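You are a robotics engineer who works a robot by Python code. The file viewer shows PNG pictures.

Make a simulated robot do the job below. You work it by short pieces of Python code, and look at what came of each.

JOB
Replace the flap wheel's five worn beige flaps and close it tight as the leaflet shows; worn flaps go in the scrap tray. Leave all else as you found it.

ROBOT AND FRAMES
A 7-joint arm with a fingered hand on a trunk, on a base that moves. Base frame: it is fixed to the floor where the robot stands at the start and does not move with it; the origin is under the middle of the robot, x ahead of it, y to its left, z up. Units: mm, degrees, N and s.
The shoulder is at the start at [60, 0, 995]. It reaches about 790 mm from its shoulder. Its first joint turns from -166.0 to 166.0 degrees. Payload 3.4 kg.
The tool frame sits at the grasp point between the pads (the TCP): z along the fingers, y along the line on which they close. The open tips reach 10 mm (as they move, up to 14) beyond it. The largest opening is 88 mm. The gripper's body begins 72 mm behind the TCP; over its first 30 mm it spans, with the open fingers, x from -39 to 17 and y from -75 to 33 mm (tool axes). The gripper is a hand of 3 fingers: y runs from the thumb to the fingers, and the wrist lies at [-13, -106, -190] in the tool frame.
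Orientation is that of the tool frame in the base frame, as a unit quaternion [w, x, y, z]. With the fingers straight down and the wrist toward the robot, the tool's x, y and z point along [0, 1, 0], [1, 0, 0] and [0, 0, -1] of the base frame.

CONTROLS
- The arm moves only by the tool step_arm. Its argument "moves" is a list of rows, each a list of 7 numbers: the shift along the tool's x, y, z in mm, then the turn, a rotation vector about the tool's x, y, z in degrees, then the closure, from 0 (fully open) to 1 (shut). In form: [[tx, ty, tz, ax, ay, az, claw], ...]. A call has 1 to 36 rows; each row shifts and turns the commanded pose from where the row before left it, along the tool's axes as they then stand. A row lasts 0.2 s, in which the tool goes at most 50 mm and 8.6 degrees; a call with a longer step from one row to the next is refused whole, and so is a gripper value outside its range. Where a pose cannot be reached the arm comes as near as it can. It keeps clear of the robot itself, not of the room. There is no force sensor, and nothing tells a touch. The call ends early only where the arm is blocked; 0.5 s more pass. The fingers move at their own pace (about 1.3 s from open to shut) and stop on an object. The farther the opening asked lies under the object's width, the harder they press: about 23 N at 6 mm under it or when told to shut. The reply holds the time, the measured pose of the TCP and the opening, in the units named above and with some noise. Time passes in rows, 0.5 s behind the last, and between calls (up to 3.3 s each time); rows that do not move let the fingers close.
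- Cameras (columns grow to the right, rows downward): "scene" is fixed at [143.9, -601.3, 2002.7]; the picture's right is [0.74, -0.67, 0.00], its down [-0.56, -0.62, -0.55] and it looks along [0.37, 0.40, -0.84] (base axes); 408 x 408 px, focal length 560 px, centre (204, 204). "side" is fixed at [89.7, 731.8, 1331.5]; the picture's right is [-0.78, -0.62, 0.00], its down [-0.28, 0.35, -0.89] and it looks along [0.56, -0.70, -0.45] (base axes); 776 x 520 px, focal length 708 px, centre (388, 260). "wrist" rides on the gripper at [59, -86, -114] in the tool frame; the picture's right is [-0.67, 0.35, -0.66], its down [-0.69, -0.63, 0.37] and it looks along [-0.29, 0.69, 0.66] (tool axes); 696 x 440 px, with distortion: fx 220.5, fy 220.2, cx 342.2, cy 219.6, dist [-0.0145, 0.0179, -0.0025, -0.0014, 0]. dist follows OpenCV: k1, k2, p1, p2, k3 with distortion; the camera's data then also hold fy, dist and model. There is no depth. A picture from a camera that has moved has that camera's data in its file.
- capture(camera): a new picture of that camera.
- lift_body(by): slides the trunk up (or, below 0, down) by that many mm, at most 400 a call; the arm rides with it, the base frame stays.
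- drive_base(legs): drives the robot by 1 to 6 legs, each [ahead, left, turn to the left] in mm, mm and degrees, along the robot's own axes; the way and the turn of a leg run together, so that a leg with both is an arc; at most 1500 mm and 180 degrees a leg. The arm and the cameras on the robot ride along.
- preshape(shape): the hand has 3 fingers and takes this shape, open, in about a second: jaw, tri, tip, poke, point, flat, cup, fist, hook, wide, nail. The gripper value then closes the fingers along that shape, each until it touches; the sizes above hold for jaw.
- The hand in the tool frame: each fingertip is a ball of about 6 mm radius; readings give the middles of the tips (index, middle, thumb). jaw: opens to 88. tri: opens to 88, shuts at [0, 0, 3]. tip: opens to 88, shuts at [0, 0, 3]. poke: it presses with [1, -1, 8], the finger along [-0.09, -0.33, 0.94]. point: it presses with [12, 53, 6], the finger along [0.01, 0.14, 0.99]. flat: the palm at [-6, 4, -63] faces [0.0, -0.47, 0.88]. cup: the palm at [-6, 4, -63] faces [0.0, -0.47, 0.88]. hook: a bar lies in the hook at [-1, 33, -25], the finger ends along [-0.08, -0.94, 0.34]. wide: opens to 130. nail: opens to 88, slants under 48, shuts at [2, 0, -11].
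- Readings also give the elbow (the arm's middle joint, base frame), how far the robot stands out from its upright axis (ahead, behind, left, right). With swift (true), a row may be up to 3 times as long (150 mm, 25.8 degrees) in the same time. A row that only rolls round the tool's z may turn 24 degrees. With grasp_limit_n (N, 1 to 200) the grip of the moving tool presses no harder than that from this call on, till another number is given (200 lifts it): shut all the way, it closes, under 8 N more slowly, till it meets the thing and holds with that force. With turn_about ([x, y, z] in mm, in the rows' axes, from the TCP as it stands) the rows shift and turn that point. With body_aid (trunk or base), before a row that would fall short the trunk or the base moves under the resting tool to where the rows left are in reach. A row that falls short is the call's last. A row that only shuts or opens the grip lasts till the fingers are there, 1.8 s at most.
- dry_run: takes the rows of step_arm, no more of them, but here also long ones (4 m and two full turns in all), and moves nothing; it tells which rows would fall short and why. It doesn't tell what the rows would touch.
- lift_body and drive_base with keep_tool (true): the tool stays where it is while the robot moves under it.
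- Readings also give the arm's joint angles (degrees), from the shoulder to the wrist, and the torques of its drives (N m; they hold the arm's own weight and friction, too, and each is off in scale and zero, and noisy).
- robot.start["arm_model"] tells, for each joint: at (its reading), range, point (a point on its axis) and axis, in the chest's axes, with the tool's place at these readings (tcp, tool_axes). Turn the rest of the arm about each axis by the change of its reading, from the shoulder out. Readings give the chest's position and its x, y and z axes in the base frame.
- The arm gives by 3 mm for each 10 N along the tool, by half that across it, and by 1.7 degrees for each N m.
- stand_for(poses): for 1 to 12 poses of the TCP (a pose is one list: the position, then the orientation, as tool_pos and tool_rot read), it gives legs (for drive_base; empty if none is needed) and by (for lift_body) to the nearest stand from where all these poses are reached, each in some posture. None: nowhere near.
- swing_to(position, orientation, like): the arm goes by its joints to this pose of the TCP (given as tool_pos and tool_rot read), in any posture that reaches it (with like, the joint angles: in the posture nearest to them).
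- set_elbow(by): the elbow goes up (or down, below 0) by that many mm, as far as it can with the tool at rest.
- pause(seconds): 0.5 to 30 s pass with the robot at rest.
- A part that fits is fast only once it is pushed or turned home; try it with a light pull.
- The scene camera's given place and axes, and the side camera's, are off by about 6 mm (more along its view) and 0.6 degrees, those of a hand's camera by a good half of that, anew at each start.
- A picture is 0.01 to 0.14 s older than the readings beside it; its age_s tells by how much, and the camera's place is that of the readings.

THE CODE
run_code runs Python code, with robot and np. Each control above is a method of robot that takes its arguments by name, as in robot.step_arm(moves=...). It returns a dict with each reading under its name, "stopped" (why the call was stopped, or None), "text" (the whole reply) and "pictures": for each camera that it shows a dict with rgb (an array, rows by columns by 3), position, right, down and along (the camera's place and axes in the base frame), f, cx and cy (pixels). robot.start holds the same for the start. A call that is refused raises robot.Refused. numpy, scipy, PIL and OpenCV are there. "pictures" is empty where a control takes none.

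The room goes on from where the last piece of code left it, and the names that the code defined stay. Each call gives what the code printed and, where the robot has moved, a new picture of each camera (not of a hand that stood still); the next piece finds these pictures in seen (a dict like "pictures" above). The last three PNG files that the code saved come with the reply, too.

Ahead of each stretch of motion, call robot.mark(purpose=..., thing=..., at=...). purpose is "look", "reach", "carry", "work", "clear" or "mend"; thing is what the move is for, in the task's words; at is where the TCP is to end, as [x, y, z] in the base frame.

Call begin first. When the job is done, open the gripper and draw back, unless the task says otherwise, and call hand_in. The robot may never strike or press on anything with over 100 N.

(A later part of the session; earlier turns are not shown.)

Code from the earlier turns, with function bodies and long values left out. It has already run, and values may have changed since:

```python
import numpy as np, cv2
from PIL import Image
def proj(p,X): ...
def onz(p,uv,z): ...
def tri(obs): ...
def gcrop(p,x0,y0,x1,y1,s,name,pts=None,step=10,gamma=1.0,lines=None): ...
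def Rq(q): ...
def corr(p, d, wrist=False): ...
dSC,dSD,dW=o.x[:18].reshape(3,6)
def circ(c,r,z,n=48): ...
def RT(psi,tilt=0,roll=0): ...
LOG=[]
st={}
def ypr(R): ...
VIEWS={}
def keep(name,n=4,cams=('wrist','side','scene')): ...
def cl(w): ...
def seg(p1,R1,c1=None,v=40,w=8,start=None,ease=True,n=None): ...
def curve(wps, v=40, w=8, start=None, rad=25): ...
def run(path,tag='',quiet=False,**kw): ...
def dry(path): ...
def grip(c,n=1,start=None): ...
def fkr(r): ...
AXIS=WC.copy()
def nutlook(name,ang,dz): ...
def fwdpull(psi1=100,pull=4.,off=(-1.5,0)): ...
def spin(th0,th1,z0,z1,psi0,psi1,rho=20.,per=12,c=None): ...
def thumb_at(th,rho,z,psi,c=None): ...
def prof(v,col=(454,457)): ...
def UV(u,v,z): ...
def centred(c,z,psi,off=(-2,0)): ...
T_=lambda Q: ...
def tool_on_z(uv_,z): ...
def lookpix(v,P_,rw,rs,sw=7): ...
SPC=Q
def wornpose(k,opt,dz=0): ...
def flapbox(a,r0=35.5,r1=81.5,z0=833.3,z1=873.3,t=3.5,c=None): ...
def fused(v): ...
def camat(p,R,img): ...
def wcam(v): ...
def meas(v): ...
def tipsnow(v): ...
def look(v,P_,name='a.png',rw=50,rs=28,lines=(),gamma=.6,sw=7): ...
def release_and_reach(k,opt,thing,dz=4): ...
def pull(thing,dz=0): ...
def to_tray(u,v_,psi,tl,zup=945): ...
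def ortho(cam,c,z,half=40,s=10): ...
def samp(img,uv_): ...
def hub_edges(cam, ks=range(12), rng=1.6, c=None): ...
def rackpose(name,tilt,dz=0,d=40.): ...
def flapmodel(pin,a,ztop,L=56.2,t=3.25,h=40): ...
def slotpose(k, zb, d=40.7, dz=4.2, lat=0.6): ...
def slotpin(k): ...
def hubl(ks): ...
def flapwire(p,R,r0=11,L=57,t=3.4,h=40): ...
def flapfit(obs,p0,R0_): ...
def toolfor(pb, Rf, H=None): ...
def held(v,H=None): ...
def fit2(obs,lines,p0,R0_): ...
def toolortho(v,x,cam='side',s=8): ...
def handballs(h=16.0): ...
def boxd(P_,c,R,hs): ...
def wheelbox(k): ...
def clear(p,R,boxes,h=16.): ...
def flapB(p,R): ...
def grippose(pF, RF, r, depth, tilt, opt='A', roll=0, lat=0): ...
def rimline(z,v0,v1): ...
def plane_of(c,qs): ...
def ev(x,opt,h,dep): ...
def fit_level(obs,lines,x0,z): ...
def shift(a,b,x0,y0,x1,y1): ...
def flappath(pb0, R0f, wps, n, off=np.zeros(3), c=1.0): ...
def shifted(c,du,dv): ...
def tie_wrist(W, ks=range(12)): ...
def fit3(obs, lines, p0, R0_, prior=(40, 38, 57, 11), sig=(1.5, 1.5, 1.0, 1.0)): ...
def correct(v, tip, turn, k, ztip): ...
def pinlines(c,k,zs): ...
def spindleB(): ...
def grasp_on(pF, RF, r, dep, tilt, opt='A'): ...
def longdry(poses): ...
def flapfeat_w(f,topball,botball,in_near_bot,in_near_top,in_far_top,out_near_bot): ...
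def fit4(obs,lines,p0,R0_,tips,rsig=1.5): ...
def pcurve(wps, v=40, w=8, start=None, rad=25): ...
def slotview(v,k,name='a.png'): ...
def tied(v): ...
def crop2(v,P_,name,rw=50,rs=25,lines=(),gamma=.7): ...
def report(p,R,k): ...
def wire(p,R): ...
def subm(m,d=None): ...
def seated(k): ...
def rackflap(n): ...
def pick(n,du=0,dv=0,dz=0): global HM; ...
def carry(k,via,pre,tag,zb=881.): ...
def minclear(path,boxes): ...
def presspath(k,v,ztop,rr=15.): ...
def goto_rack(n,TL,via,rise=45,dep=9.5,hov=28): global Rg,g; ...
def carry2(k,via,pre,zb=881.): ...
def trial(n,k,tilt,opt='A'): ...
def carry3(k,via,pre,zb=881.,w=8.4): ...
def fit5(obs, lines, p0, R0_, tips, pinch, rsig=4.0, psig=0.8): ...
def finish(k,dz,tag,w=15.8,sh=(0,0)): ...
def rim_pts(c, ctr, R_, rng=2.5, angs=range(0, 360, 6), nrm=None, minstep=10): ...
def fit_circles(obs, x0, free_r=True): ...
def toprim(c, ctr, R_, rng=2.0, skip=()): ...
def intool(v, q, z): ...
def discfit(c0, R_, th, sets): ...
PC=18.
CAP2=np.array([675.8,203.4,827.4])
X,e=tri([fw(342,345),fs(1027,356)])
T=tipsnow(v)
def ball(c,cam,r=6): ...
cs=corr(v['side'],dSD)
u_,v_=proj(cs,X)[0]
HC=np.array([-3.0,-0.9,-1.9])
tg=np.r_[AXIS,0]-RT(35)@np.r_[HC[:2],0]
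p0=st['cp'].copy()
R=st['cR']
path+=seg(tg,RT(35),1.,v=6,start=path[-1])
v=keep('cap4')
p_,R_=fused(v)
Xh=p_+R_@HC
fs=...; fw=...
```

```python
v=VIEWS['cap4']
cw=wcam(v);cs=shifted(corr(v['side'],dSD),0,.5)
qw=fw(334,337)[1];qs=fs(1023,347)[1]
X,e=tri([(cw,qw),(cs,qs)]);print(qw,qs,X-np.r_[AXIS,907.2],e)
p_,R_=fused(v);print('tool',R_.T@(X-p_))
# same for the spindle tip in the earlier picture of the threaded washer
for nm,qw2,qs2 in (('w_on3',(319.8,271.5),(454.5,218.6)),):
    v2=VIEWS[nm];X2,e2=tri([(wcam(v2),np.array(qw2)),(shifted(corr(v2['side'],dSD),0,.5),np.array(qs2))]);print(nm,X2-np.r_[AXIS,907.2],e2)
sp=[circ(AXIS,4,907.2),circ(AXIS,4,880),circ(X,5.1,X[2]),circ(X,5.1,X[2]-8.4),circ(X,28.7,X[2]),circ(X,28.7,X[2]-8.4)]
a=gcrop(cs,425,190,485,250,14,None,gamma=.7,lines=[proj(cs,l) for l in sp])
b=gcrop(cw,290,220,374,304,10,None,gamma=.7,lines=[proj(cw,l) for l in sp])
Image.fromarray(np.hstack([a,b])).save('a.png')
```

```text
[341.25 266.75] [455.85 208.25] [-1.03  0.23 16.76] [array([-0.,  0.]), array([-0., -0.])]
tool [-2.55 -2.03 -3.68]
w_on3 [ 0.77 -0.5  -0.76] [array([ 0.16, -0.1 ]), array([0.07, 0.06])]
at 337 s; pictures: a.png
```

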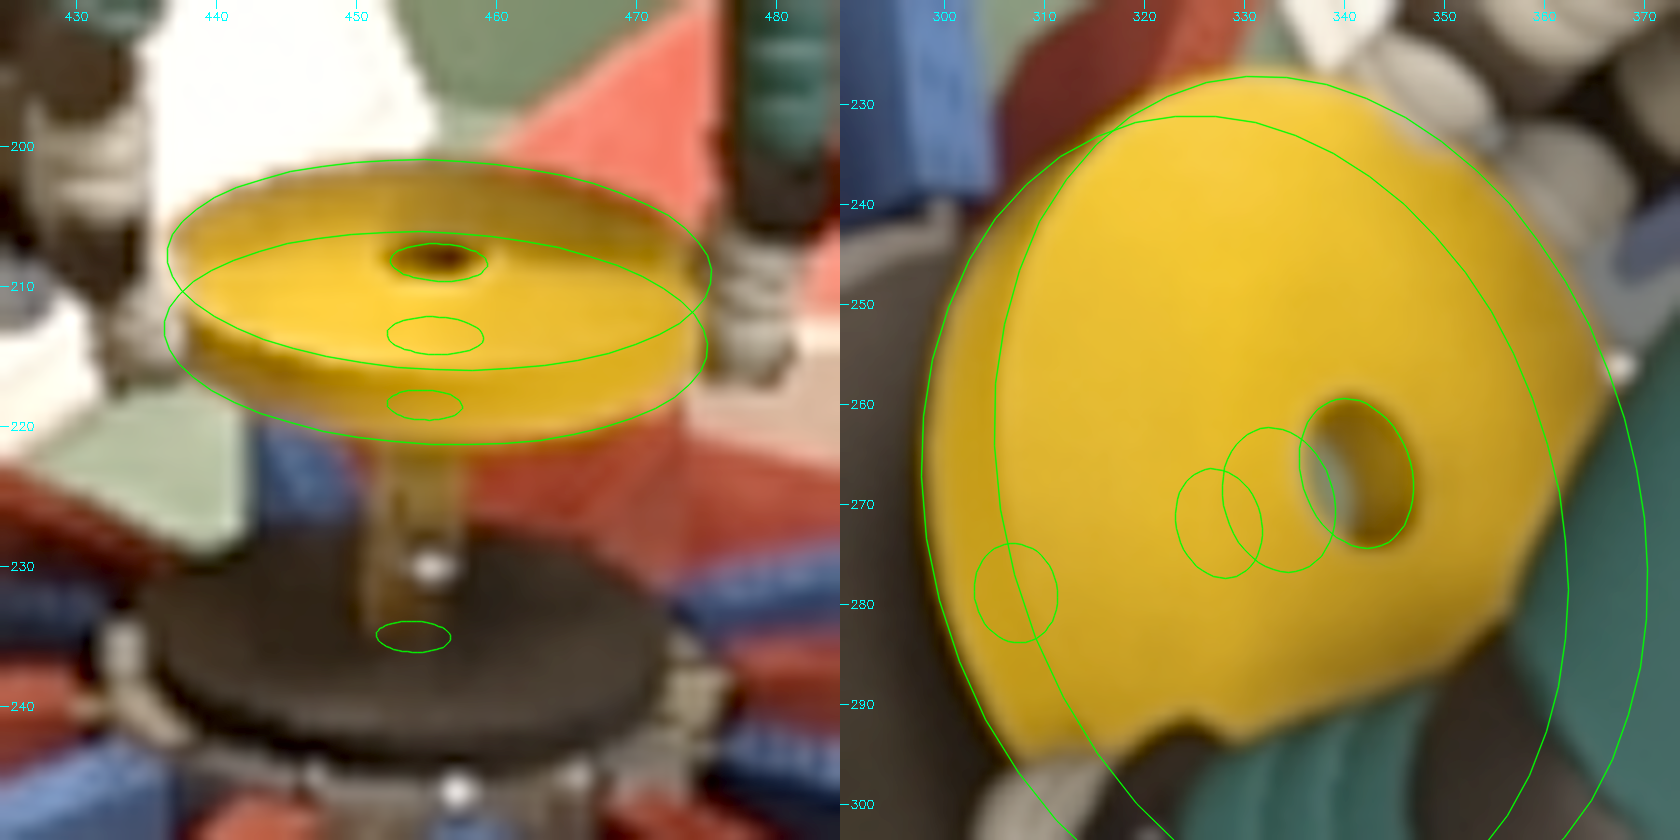

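```python
p0=st['cp'].copy();R=st['cR'];print(p0)
tg=np.array([606.9,-89.1,914.0])
r=run(seg(tg,R,1.,n=3),'cap mouth')
v=keep('cap5')
def holecheck(v,qw,qs,th=8.4,R_=28.5,name='a.png'):
    cw=wcam(v);cs=shifted(corr(v['side'],dSD),0,.5)
    X,e=tri([(cw,np.array(qw)),(cs,np.array(qs))]);print('hole - spindle tip',X-np.r_[AXIS,907.2],e)
    return X
def show2(v,X,th=8.4,R_=28.5,name='a.png',extra=()):
    cw=wcam(v);cs=shifted(corr(v['side'],dSD),0,.5)
    sp=[circ(AXIS,4,907.2),circ(AXIS,28.5,880),circ(X,5.1,X[2]),circ(X,R_,X[2]),circ(X,R_,X[2]-th)]+list(extra)
    a=gcrop(cs,425,190,485,250,14,None,gamma=.7,lines=[proj(cs,l) for l in sp])
    b=gcrop(cw,280,220,385,325,8,None,gamma=.7,lines=[proj(cw,l) for l in sp])
    Image.fromarray(np.hstack([a,b])).save(name)
p_,R_=fused(v);HC=np.array([-2.55,-2.03,-3.68]);X=p_+R_@HC;print(p_,X-np.r_[AXIS,907.2])
show2(v,X)
```

```text
[605.3  -88.79 920.5 ]
t 338.5 pos [607.6 -92.4 913.1] ypr [35.23  0.05 -0.15] w 48.1 | dev [ 0.7 -3.3 -0.9] rot [ 0.05 -0.15  0.23] | stopped: None
   q [-0.1, 24.2, -49.2, 103.6, 62.3, 64.3, -103.9] tq [-0.28, -8.08, -2.39, -4.31, 0.24, 0.1, 0.04] tips [[4.5, 27.8, 3.1], [-8.6, 29.4, 4.3], [-0.2, -32.3, 3.0]]
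[608.   -91.74 913.5 ] [ 0.03 -2.23  9.98]
at 339 s; pictures: scene, wrist, side, a.png
```

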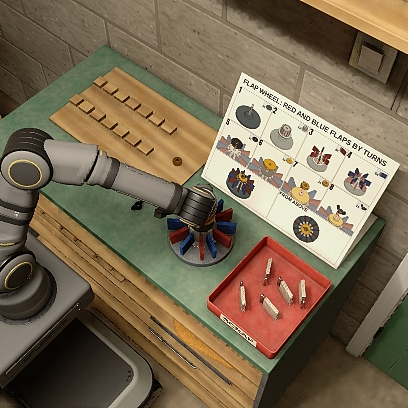

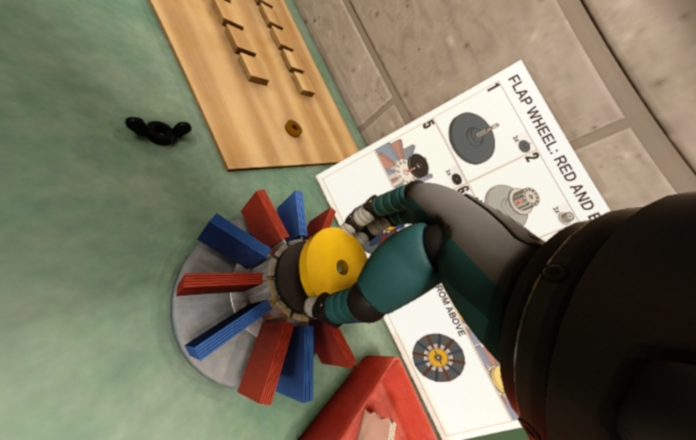

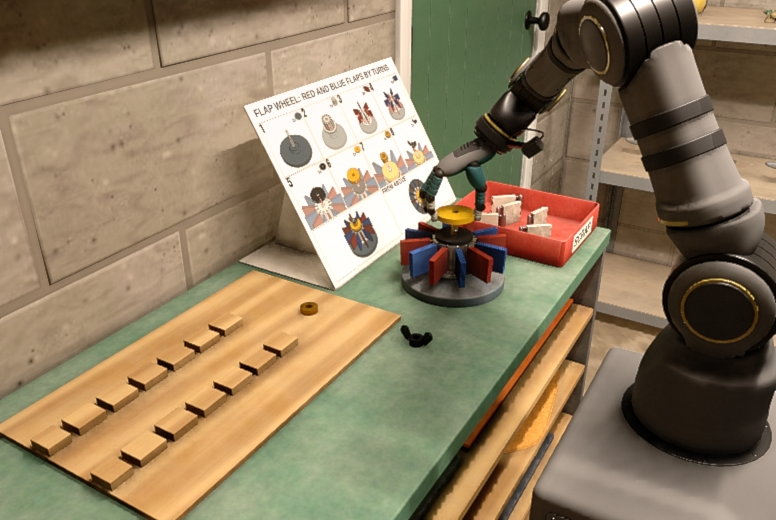

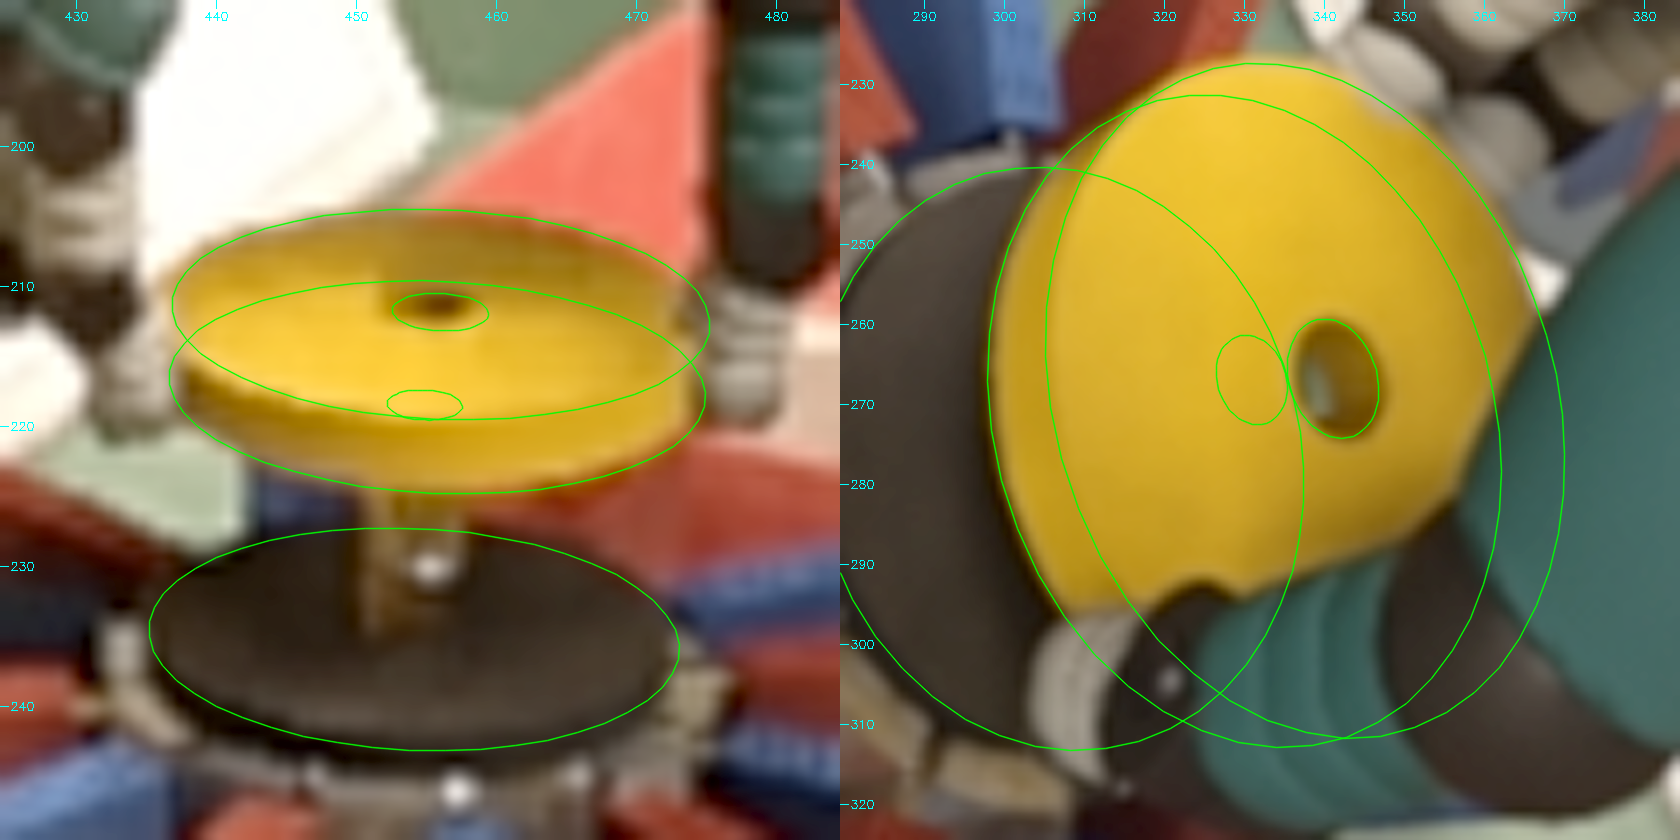

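```python
p0=st['cp'].copy();R=st['cR']
r=run([(p0+[0.1,1.1,0],R,1.),(p0+[0.1,1.1,0],R,1.)],'cap mouth2')
v=keep('cap6')
p_,R_=fused(v);X=p_+R_@HC;print(p_,X-np.r_[AXIS,907.2])
show2(v,X,extra=[circ(X,5.1,X[2]-8.4)])
```

```text
t 339.0 pos [608.7 -88.4 914.2] ypr [35.23 -0.   -0.  ] w 48.1 | dev [ 1.7 -0.4  0.2] rot [0.   0.   0.23] | stopped: None
   q [-0.3, 24.1, -49.2, 103.6, 62.3, 64.2, -103.7] tq [-0.54, -8.48, -2.29, -4.55, 0.19, 0.08, 0.14] tips [[4.5, 27.8, 3.1], [-8.6, 29.4, 4.3], [-0.2, -32.3, 3.0]]
[608.81 -89.22 914.26] [ 0.84  0.28 10.74]
at 339 s; pictures: scene, wrist, side, a.png
```

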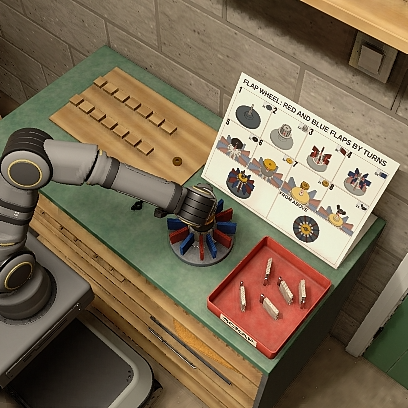

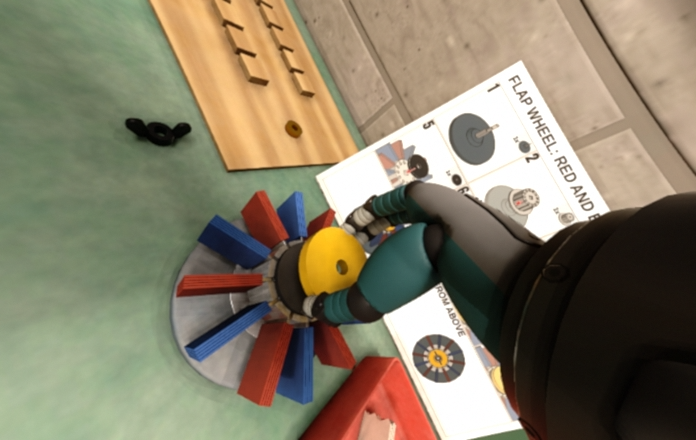

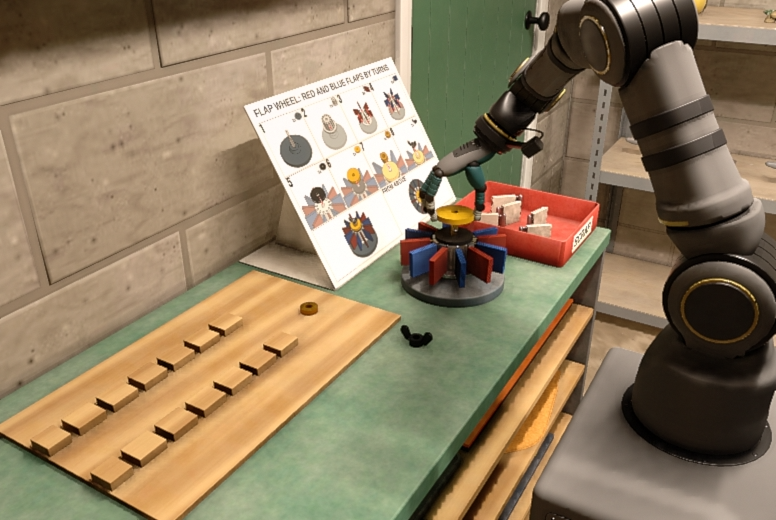

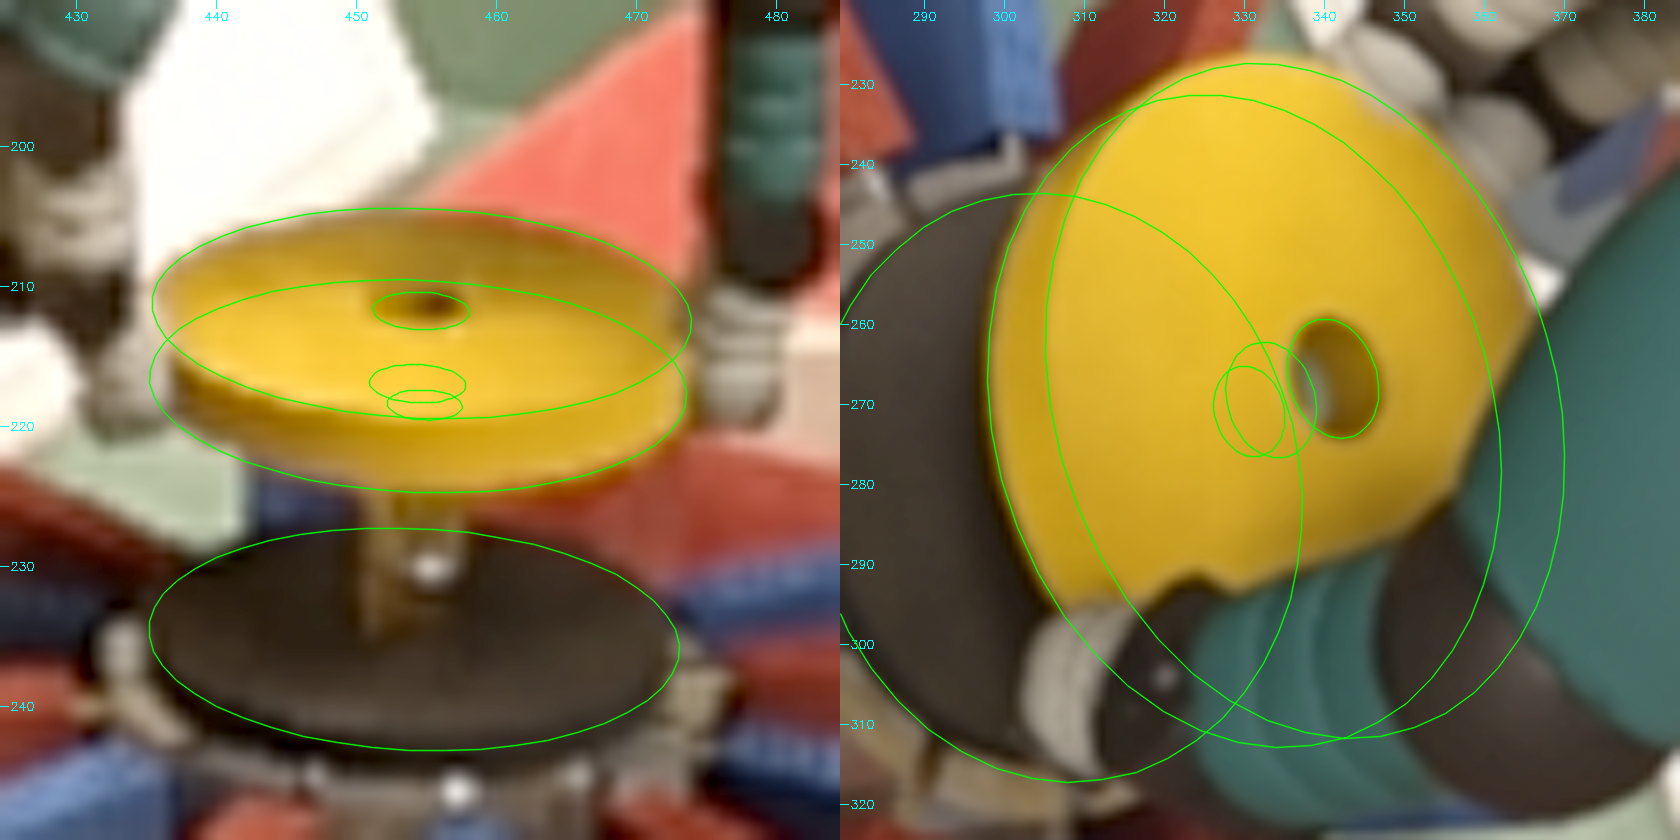

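```python
p0=st['cp'].copy();R=st['cR']
path=[(p0+[-0.3,-0.3,dz],R,1.) for dz in (-1,-3,-5.5,-8.5,-11.5,-13)]
r=run(path,'cap on')
v=keep('cap7')
p_,R_=fused(v);X=p_+R_@HC;print(p_,X-np.r_[AXIS,907.2])
show2(v,X)
```

```text
t 340.6 pos [609.3 -88.6 902. ] ypr [35.23 -0.   -0.  ] w 48.3 | dev [ 2.6 -0.3  1. ] rot [0.   0.   0.23] | stopped: None
   q [0.5, 25.2, -48.2, 104.8, 63.9, 63.1, -105.8] tq [0.05, -7.96, -2.06, -4.12, 0.29, 0.05, 0.04] tips [[4.5, 27.8, 3.1], [-8.6, 29.4, 4.3], [1.1, -33.1, 3.3]]
[608.23 -89.37 901.49] [ 0.26  0.14 -2.03]
at 341 s; pictures: scene, wrist, side, a.png
```

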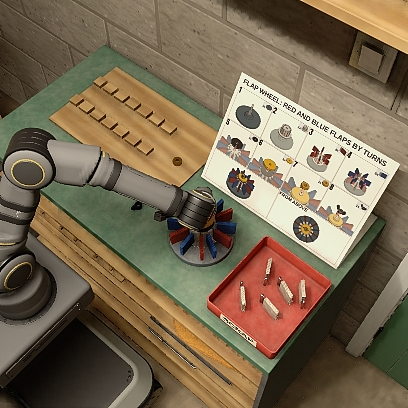

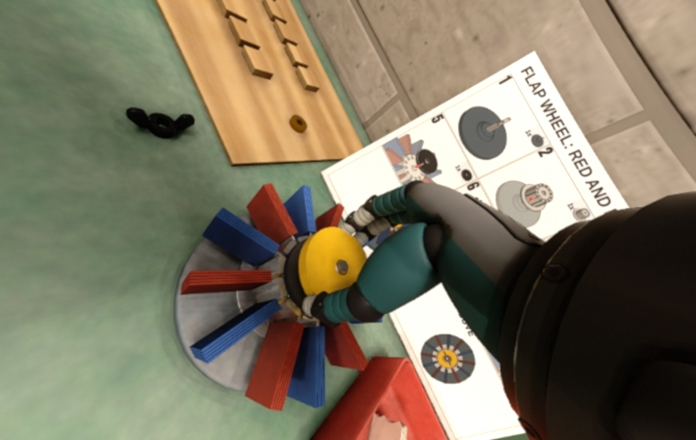

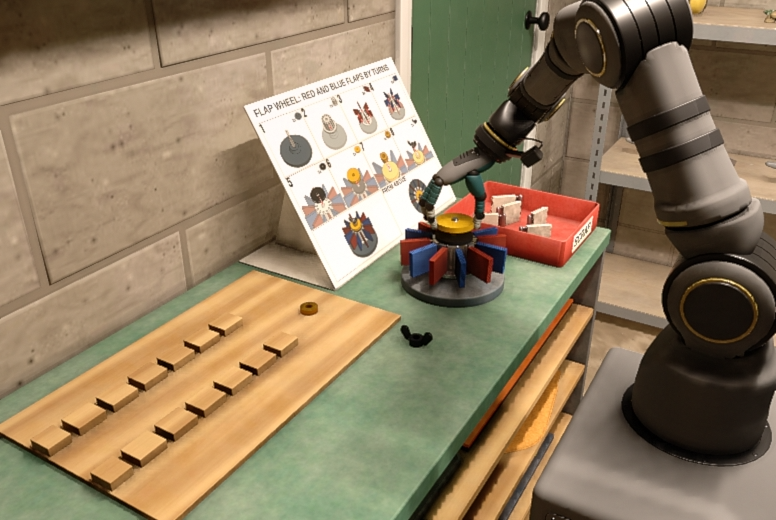

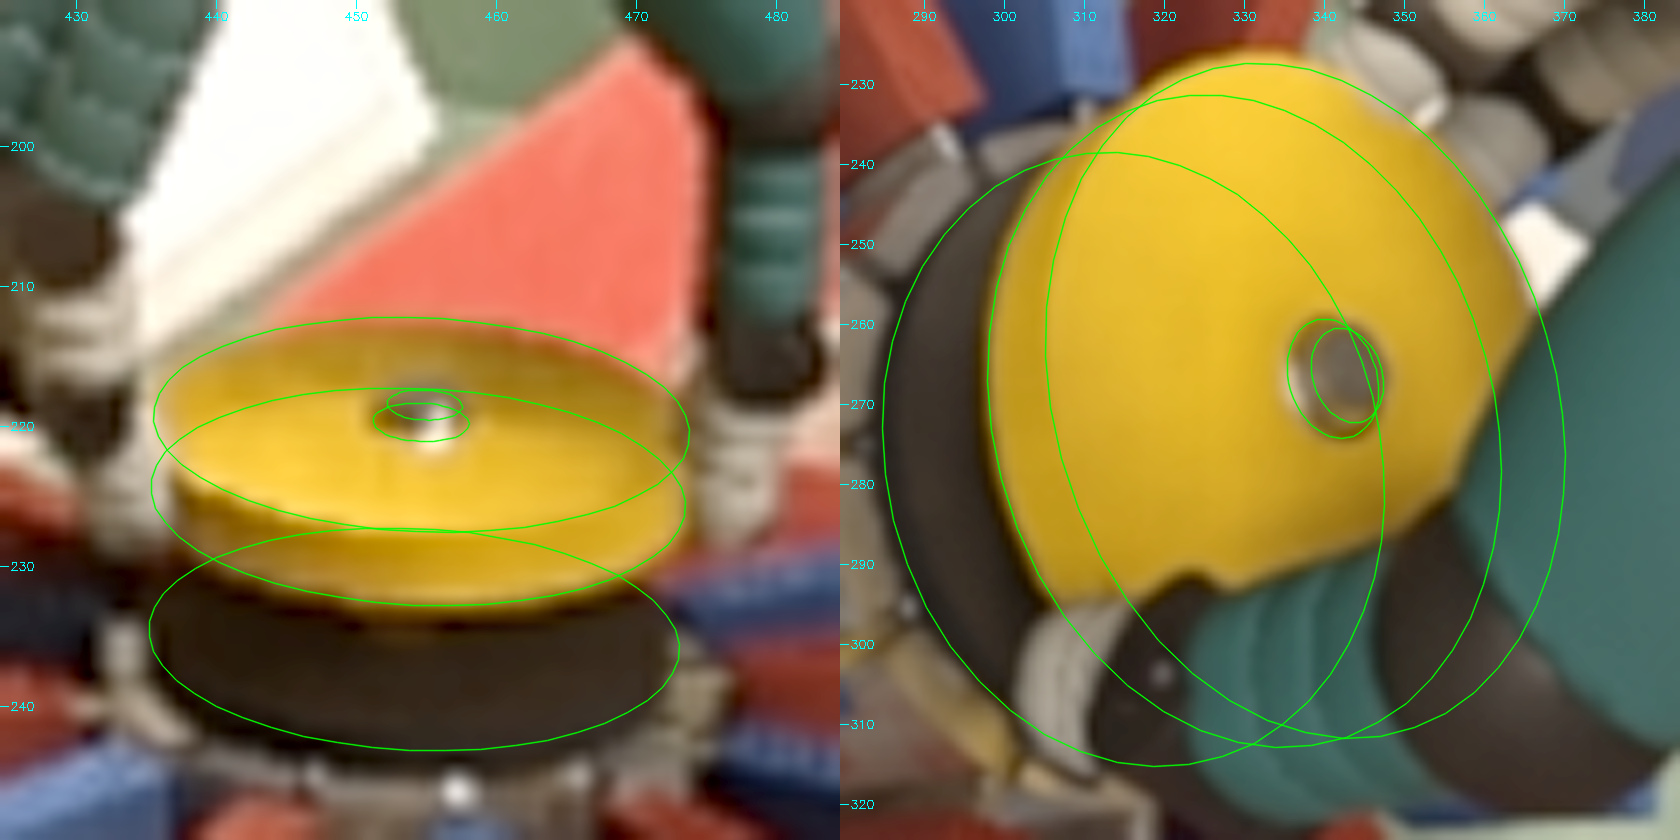

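```python
p0=st['cp'].copy();R=st['cR']
path=[(np.r_[p0[:2],z],R,1.) for z in (898.5,894.5,891,888.6,887.5)]
r=run(path+grip(1.,1,start=path[-1]),'cap down2',quiet=True)
robot.mark(purpose='clear',thing='yellow cap',at=[608,-89,928])
path=grip(cl(70),2)+[(np.r_[p0[:2],z],R,cl(70)) for z in (890.5,899,912,924,928)]
r=run(path,'cap release')
v=keep('cap8')
print(meas(v),v['r']['fingertips'])
show2(v,np.r_[AXIS,888.6])
for t,r in LOG:
    if 'spac' in t.lower() or t.startswith('sp '): print(t,np.round(r['tool_pos'],1),np.round(ypr(Rq(r['tool_rot'])),1),r['fingertips'])
vv=dict(VIEWS['cap2']);vv['side']=v['side']
fw,fs=look(vv,SPC,'b.png',rw=25,rs=18,lines=[circ(SPC,12,SPC[2]),circ(SPC,5.1,SPC[2])])
```

```text
t 344.7 pos [608.9 -88.1 928.3] ypr [35.23 -0.   -0.  ] w 70.9 | dev [2.2 0.2 0.3] rot [0.   0.   0.23] | stopped: None
   q [-2.2, 22.8, -51.3, 103.0, 60.9, 65.4, -101.8] tq [-0.12, -8.08, -2.23, -4.69, 0.14, 0.17, 0.13] tips [[5.1, 40.7, 3.0], [-9.0, 40.9, 4.3], [0.6, -41.6, 3.5]]
[607.8  -88.1  928.64] [[5.1, 40.7, 3.0], [-9.0, 40.9, 4.3], [0.6, -41.6, 3.5]]
over spacer [608.3 -94.5 915.2] [-82.2   0.1  -0.1] [[4.8, 26.5, 3.2], [-10.3, 25.7, 4.4], [-0.3, -28.5, 2.6]]
grip spacer [610.9 -93.1 899.3] [-82.2   0.   -0.1] [[4.8, 15.1, 3.6], [-9.0, 14.5, 4.3], [-0.3, -18.9, 3.2]]
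spacer up [610.  -93.2 921.3] [-82.2   0.1  -0.2] [[4.4, 9.5, 3.3], [-9.6, 12.8, 3.1], [0.7, -11.5, 2.2]]
spacer down [716.  116.3 822.3] [-82.2  -0.3  -0.4] [[5.1, 7.2, 2.1], [-10.1, 11.8, 2.2], [1.7, -12.9, 1.6]]
spacer open [716.5 117.7 820.8] [-82.3  -0.1  -0.1] [[5.1, 23.0, 2.7], [-10.5, 24.0, 3.0], [0.2, -24.8, 2.1]]
at 345 s; pictures: scene, wrist, side, a.png, b.png
```

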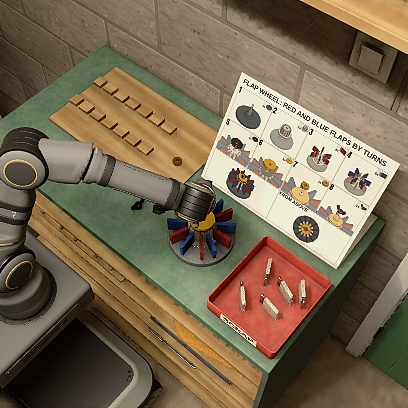

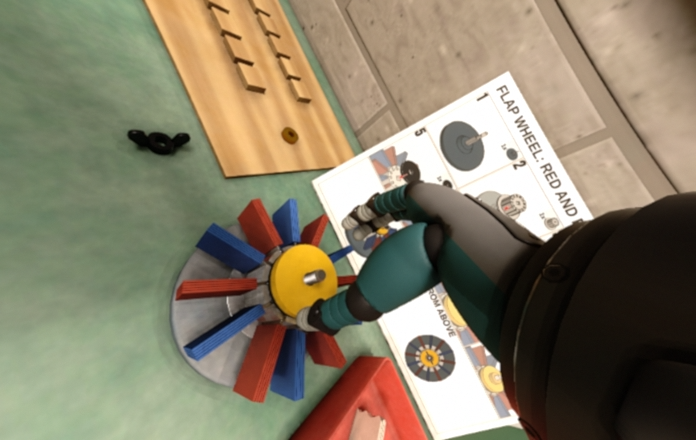

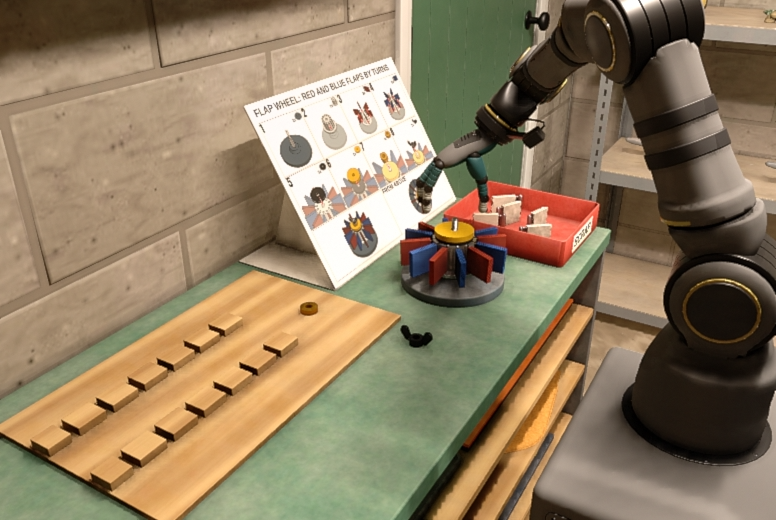

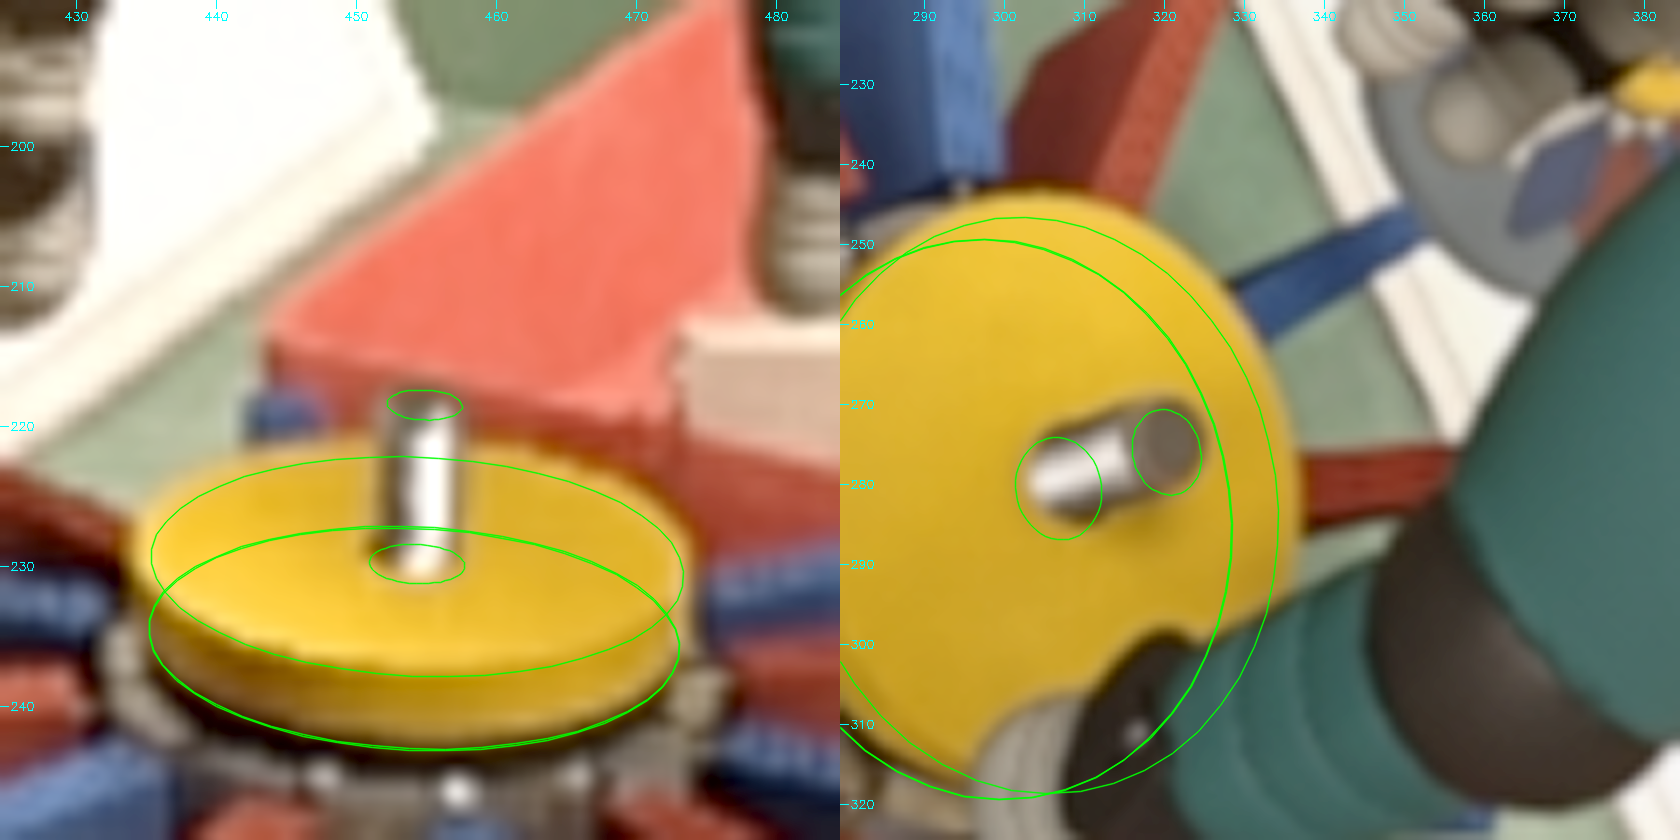

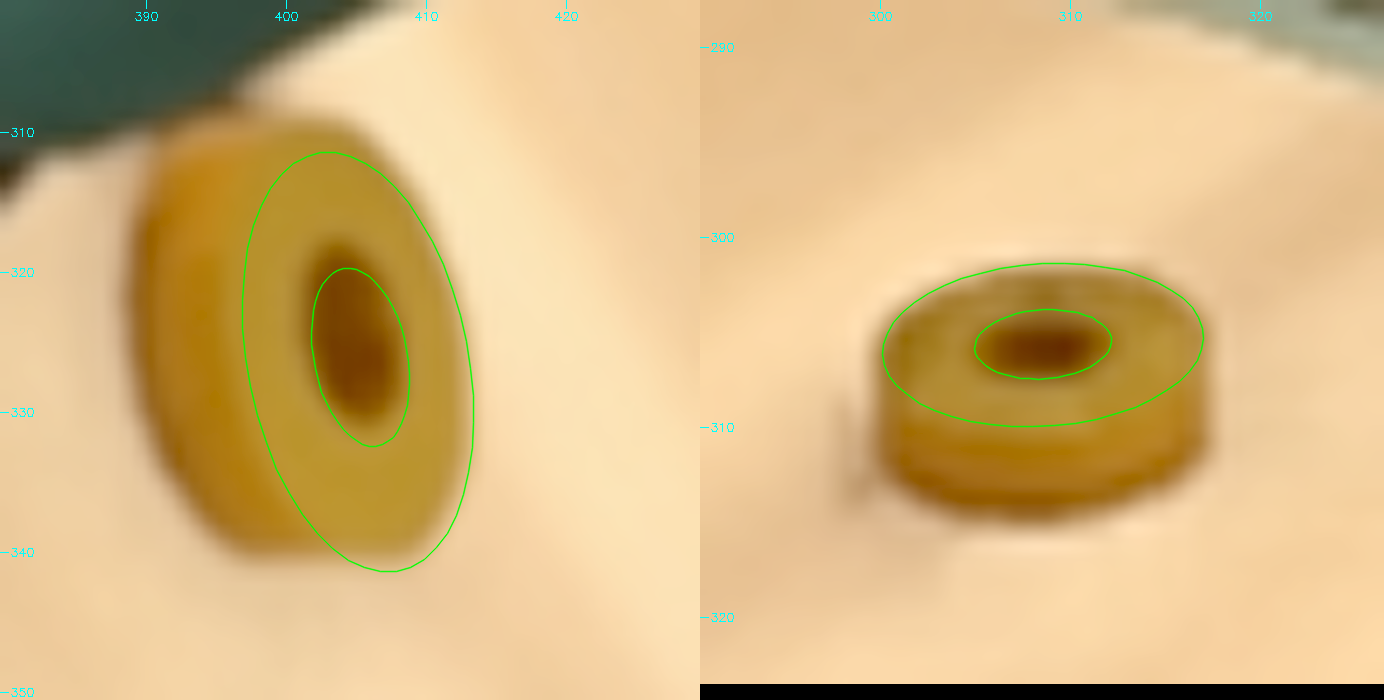

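```python
X,e=tri([fw(350,333),fs(1044,347)]);print(X,e)
print(list(VIEWS.keys())[:60])
```

```text
[707.43 123.23 819.04] [array([-0.3,  0.5]), array([-0.28, -0.19])]
['drive', 'overnut', 'nutgrip', 'crack', 'stroke1', 'back1', 'stroke2', 'stroke3', 'pull1', 'back3', 'stroke4', 'stroke5', 'spin1', 'spin2', 'nut_gripped', 'nut_up', 'nut_down', 'over_spacer', 'spacer_gripped', 'spacer_up', 'spacer_down', 'spacer_rel', 'over_cap', 'cap_gripped', 'cap_up', 'cap_down', 'cap_set', 'cap_rel', 'over_washer', 'at_washer', 'washer_gripped', 'washer_up', 'nail54', 'nails_down', 'nails_on', 'nail_lift', 'nail_shut', 'washer_up2', 'washer_up3', 'washer_off', 'washer_down', 'washer_set', 'washer_rel', 'over_w0', 'astride_w0', 'grip_w0', 'w0_up', 'w0_tray', 'astride_w7', 'pulled worn flap 2 of 5', 'w7_tray', 'astride_w4', 'pulled worn flap 3 of 5', 'w4_tray', 'astride_w3', 'pulled worn flap 4 of 5', 'w3_tray', 'astride_w9', 'pulled worn flap 5 of 5', 'w9_rel']
at 345 s; pictures: none, as the robot has not moved
```

```python
for z in (813.6,815,816):
    print(z,onz(*fw(350,333),z),onz(*fs(1044,347),z))
cw=wcam(VIEWS['cap8'])
im=[gcrop(VIEWS[k]['side'],425,200,485,255,9,None,gamma=.7) for k in ('spacer_down','spacer_rel','cap8')]
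Image.fromarray(np.hstack(im)).save('a.png')
u_,v_=proj(cw,SPC)[0]
gcrop(cw,u_-20,v_-20,u_+20,v_+20,16,'b.png',gamma=.7,lines=[proj(cw,circ(SPC,12,SPC[2])),proj(cw,circ(SPC,5.1,SPC[2]))]);print(u_,v_)
```

```text
813.6 [714.04 118.11 813.6 ] [713.35 116.89 813.6 ]
815 [712.5  119.41 815.  ] [711.65 118.56 815.  ]
816 [711.4  120.34 816.  ] [710.44 119.75 816.  ]
291.6536292121886 136.82724451362202
at 345 s; pictures: a.png, b.png
```

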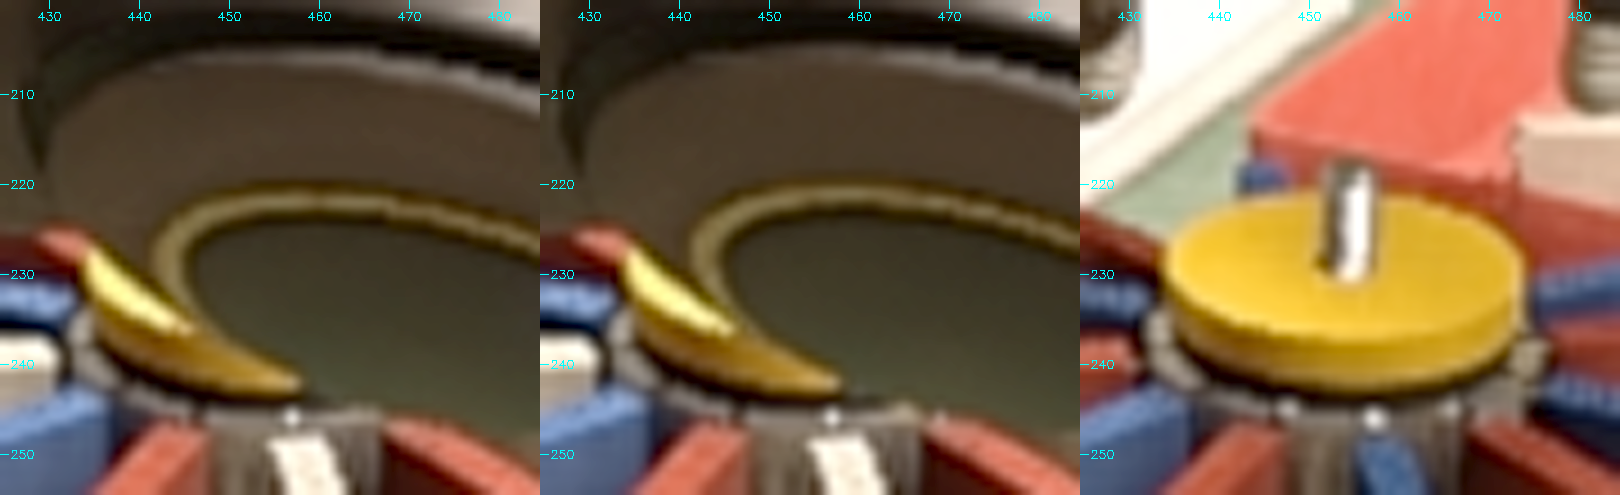

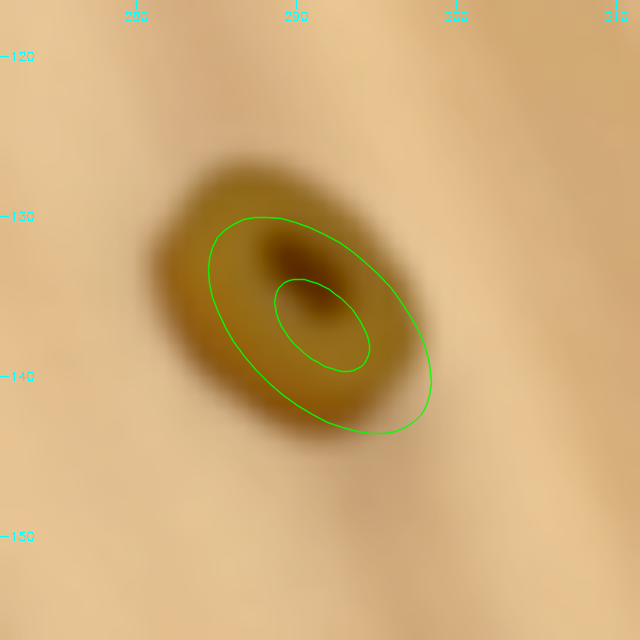

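```python
X,e=tri([fw(350,333),fs(1044,347),(cw,np.array([290.5,133.7]))]);print(X,e)
SP2=np.array([712.3,119.6,815.2])
PSP=22.
tgt=centred(SP2,834,PSP,(-1.5,0))
robot.mark(purpose='reach',thing='brass spacer',at=list(np.round(centred(SP2,816,PSP,(-1.5,0)),1)))
path=curve([(np.r_[632,-35,930],(32,0),cl(58)),(np.r_[tgt[:2]+[-8,-16],875],(PSP,0),cl(40)),(tgt,(PSP,0),cl(38))],v=42,w=8,rad=40)
dry(path)
r=run(path,'to spacer')
v=keep('sp1')
print(meas(v),v['r']['fingertips'])
fw,fs=look(v,SP2,'a.png',rw=35,rs=25,lines=[circ(SP2,12,SP2[2]),circ(SP2,5.1,SP2[2]),circ(SP2,12,SP2[2]-8.2)])
```

```text
[711.15 119.92 815.98] [array([0.13, 0.61]), array([-0.44, -0.1 ]), array([-0.17,  0.05])]
every row is in reach
fingertips at the last pose, as now bent (base frame): [[749.0, 140.0, 831.0], [754.0, 127.0, 830.0], [674.0, 104.0, 831.0]]
t 346.8 pos [712.3 121.2 833.7] ypr [22.02  0.    0.41] w 36.4 | dev [ 0.56  0.21 -0.3 ] rot [-0.16  0.38  0.02] | stopped: None
   q [-24.3, 35.9, -37.5, 100.7, 73.3, 31.2, -75.1] tq [0.1, -10.54, -2.6, -3.91, 0.17, -0.21, 0.02] tips [[5.1, 25.1, 3.9], [-9.0, 24.5, 3.2], [-0.4, -25.5, 3.1]]
[710.69 120.49 833.91] [[5.1, 25.1, 3.9], [-9.0, 24.5, 3.2], [-0.4, -25.5, 3.1]]
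at 347 s; pictures: scene, wrist, side, a.png
```

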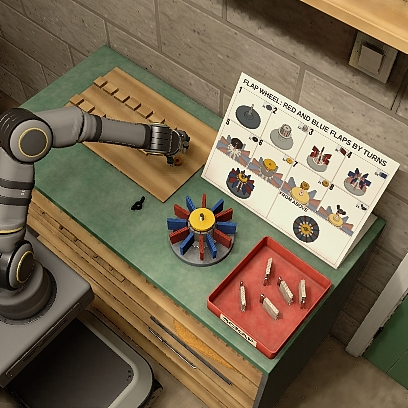

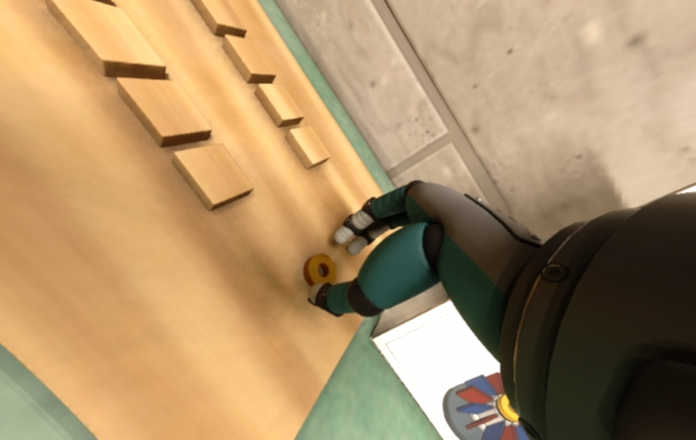

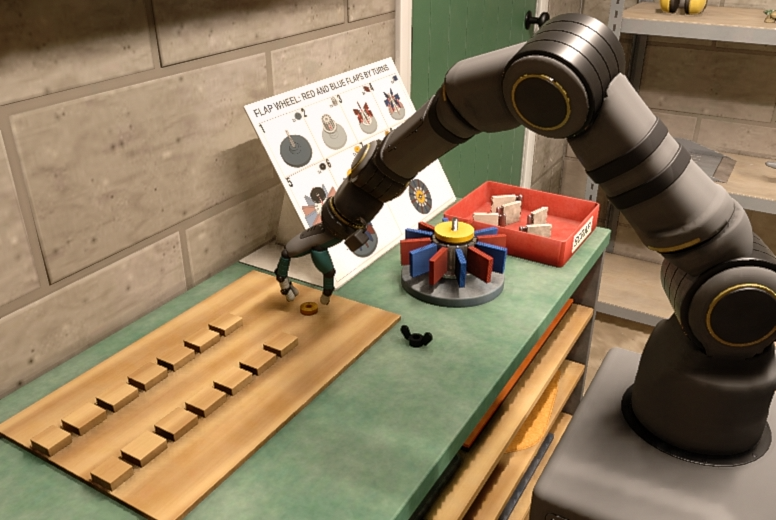

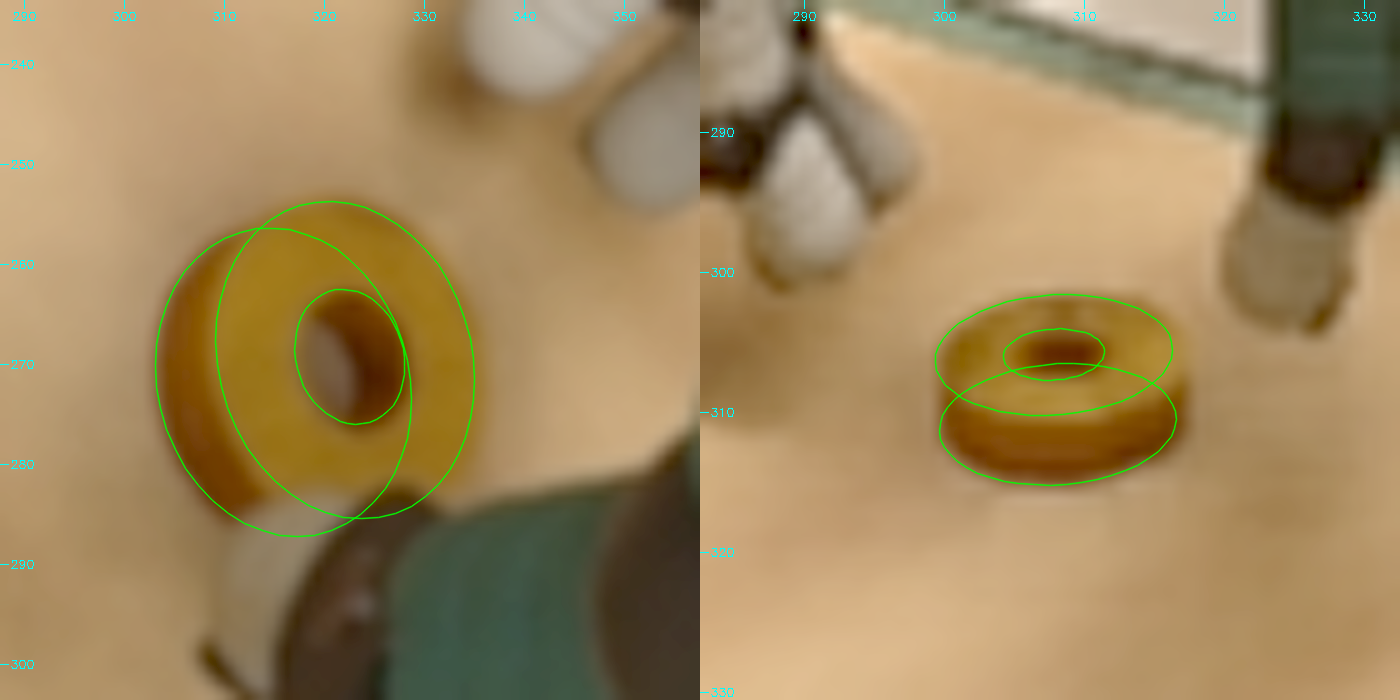

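```python
SP2=np.array([712.0,119.3,815.3])
tgt=centred(SP2,816.6,PSP,(-1.5,0))+[0.4,0,0]
path=seg(tgt,RT(PSP),cl(38),v=6)
path+=grip(cl(38),1,start=path[-1])
r=run(path,'astride spacer')
v=keep('sp2')
print(meas(v),v['r']['fingertips'],np.round(tipsnow(v),1))
p_,R_=fused(v);print('in tool',R_.T@(SP2-p_))
fw,fs=look(v,SP2,'a.png',rw=35,rs=25,lines=[circ(SP2,12,SP2[2]),circ(SP2,5.1,SP2[2]),circ(SP2,12,SP2[2]-8.2)])
```

```text
t 348.1 pos [713.  119.9 818. ] ypr [22.02  0.06  0.1 ] w 36.6 | dev [ 1.16 -0.79  1.4 ] rot [-0.1   0.06  0.02] | stopped: None
   q [-23.3, 38.4, -36.4, 100.6, 78.3, 30.5, -79.5] tq [-0.34, -7.89, -2.42, -3.08, -0.04, 0.03, 0.01] tips [[5.1, 25.1, 3.9], [-9.0, 24.5, 3.2], [-0.4, -25.5, 3.1]]
[711.65 119.38 817.98] [[5.1, 25.1, 3.9], [-9.0, 24.5, 3.2], [-0.4, -25.5, 3.1]] [[733.  133.5 814. ]
 [737.7 120.2 814.7]
 [688.1 109.5 815. ]]
in tool [-0.21  0.3   2.68]
at 348 s; pictures: scene, wrist, side, a.png
```

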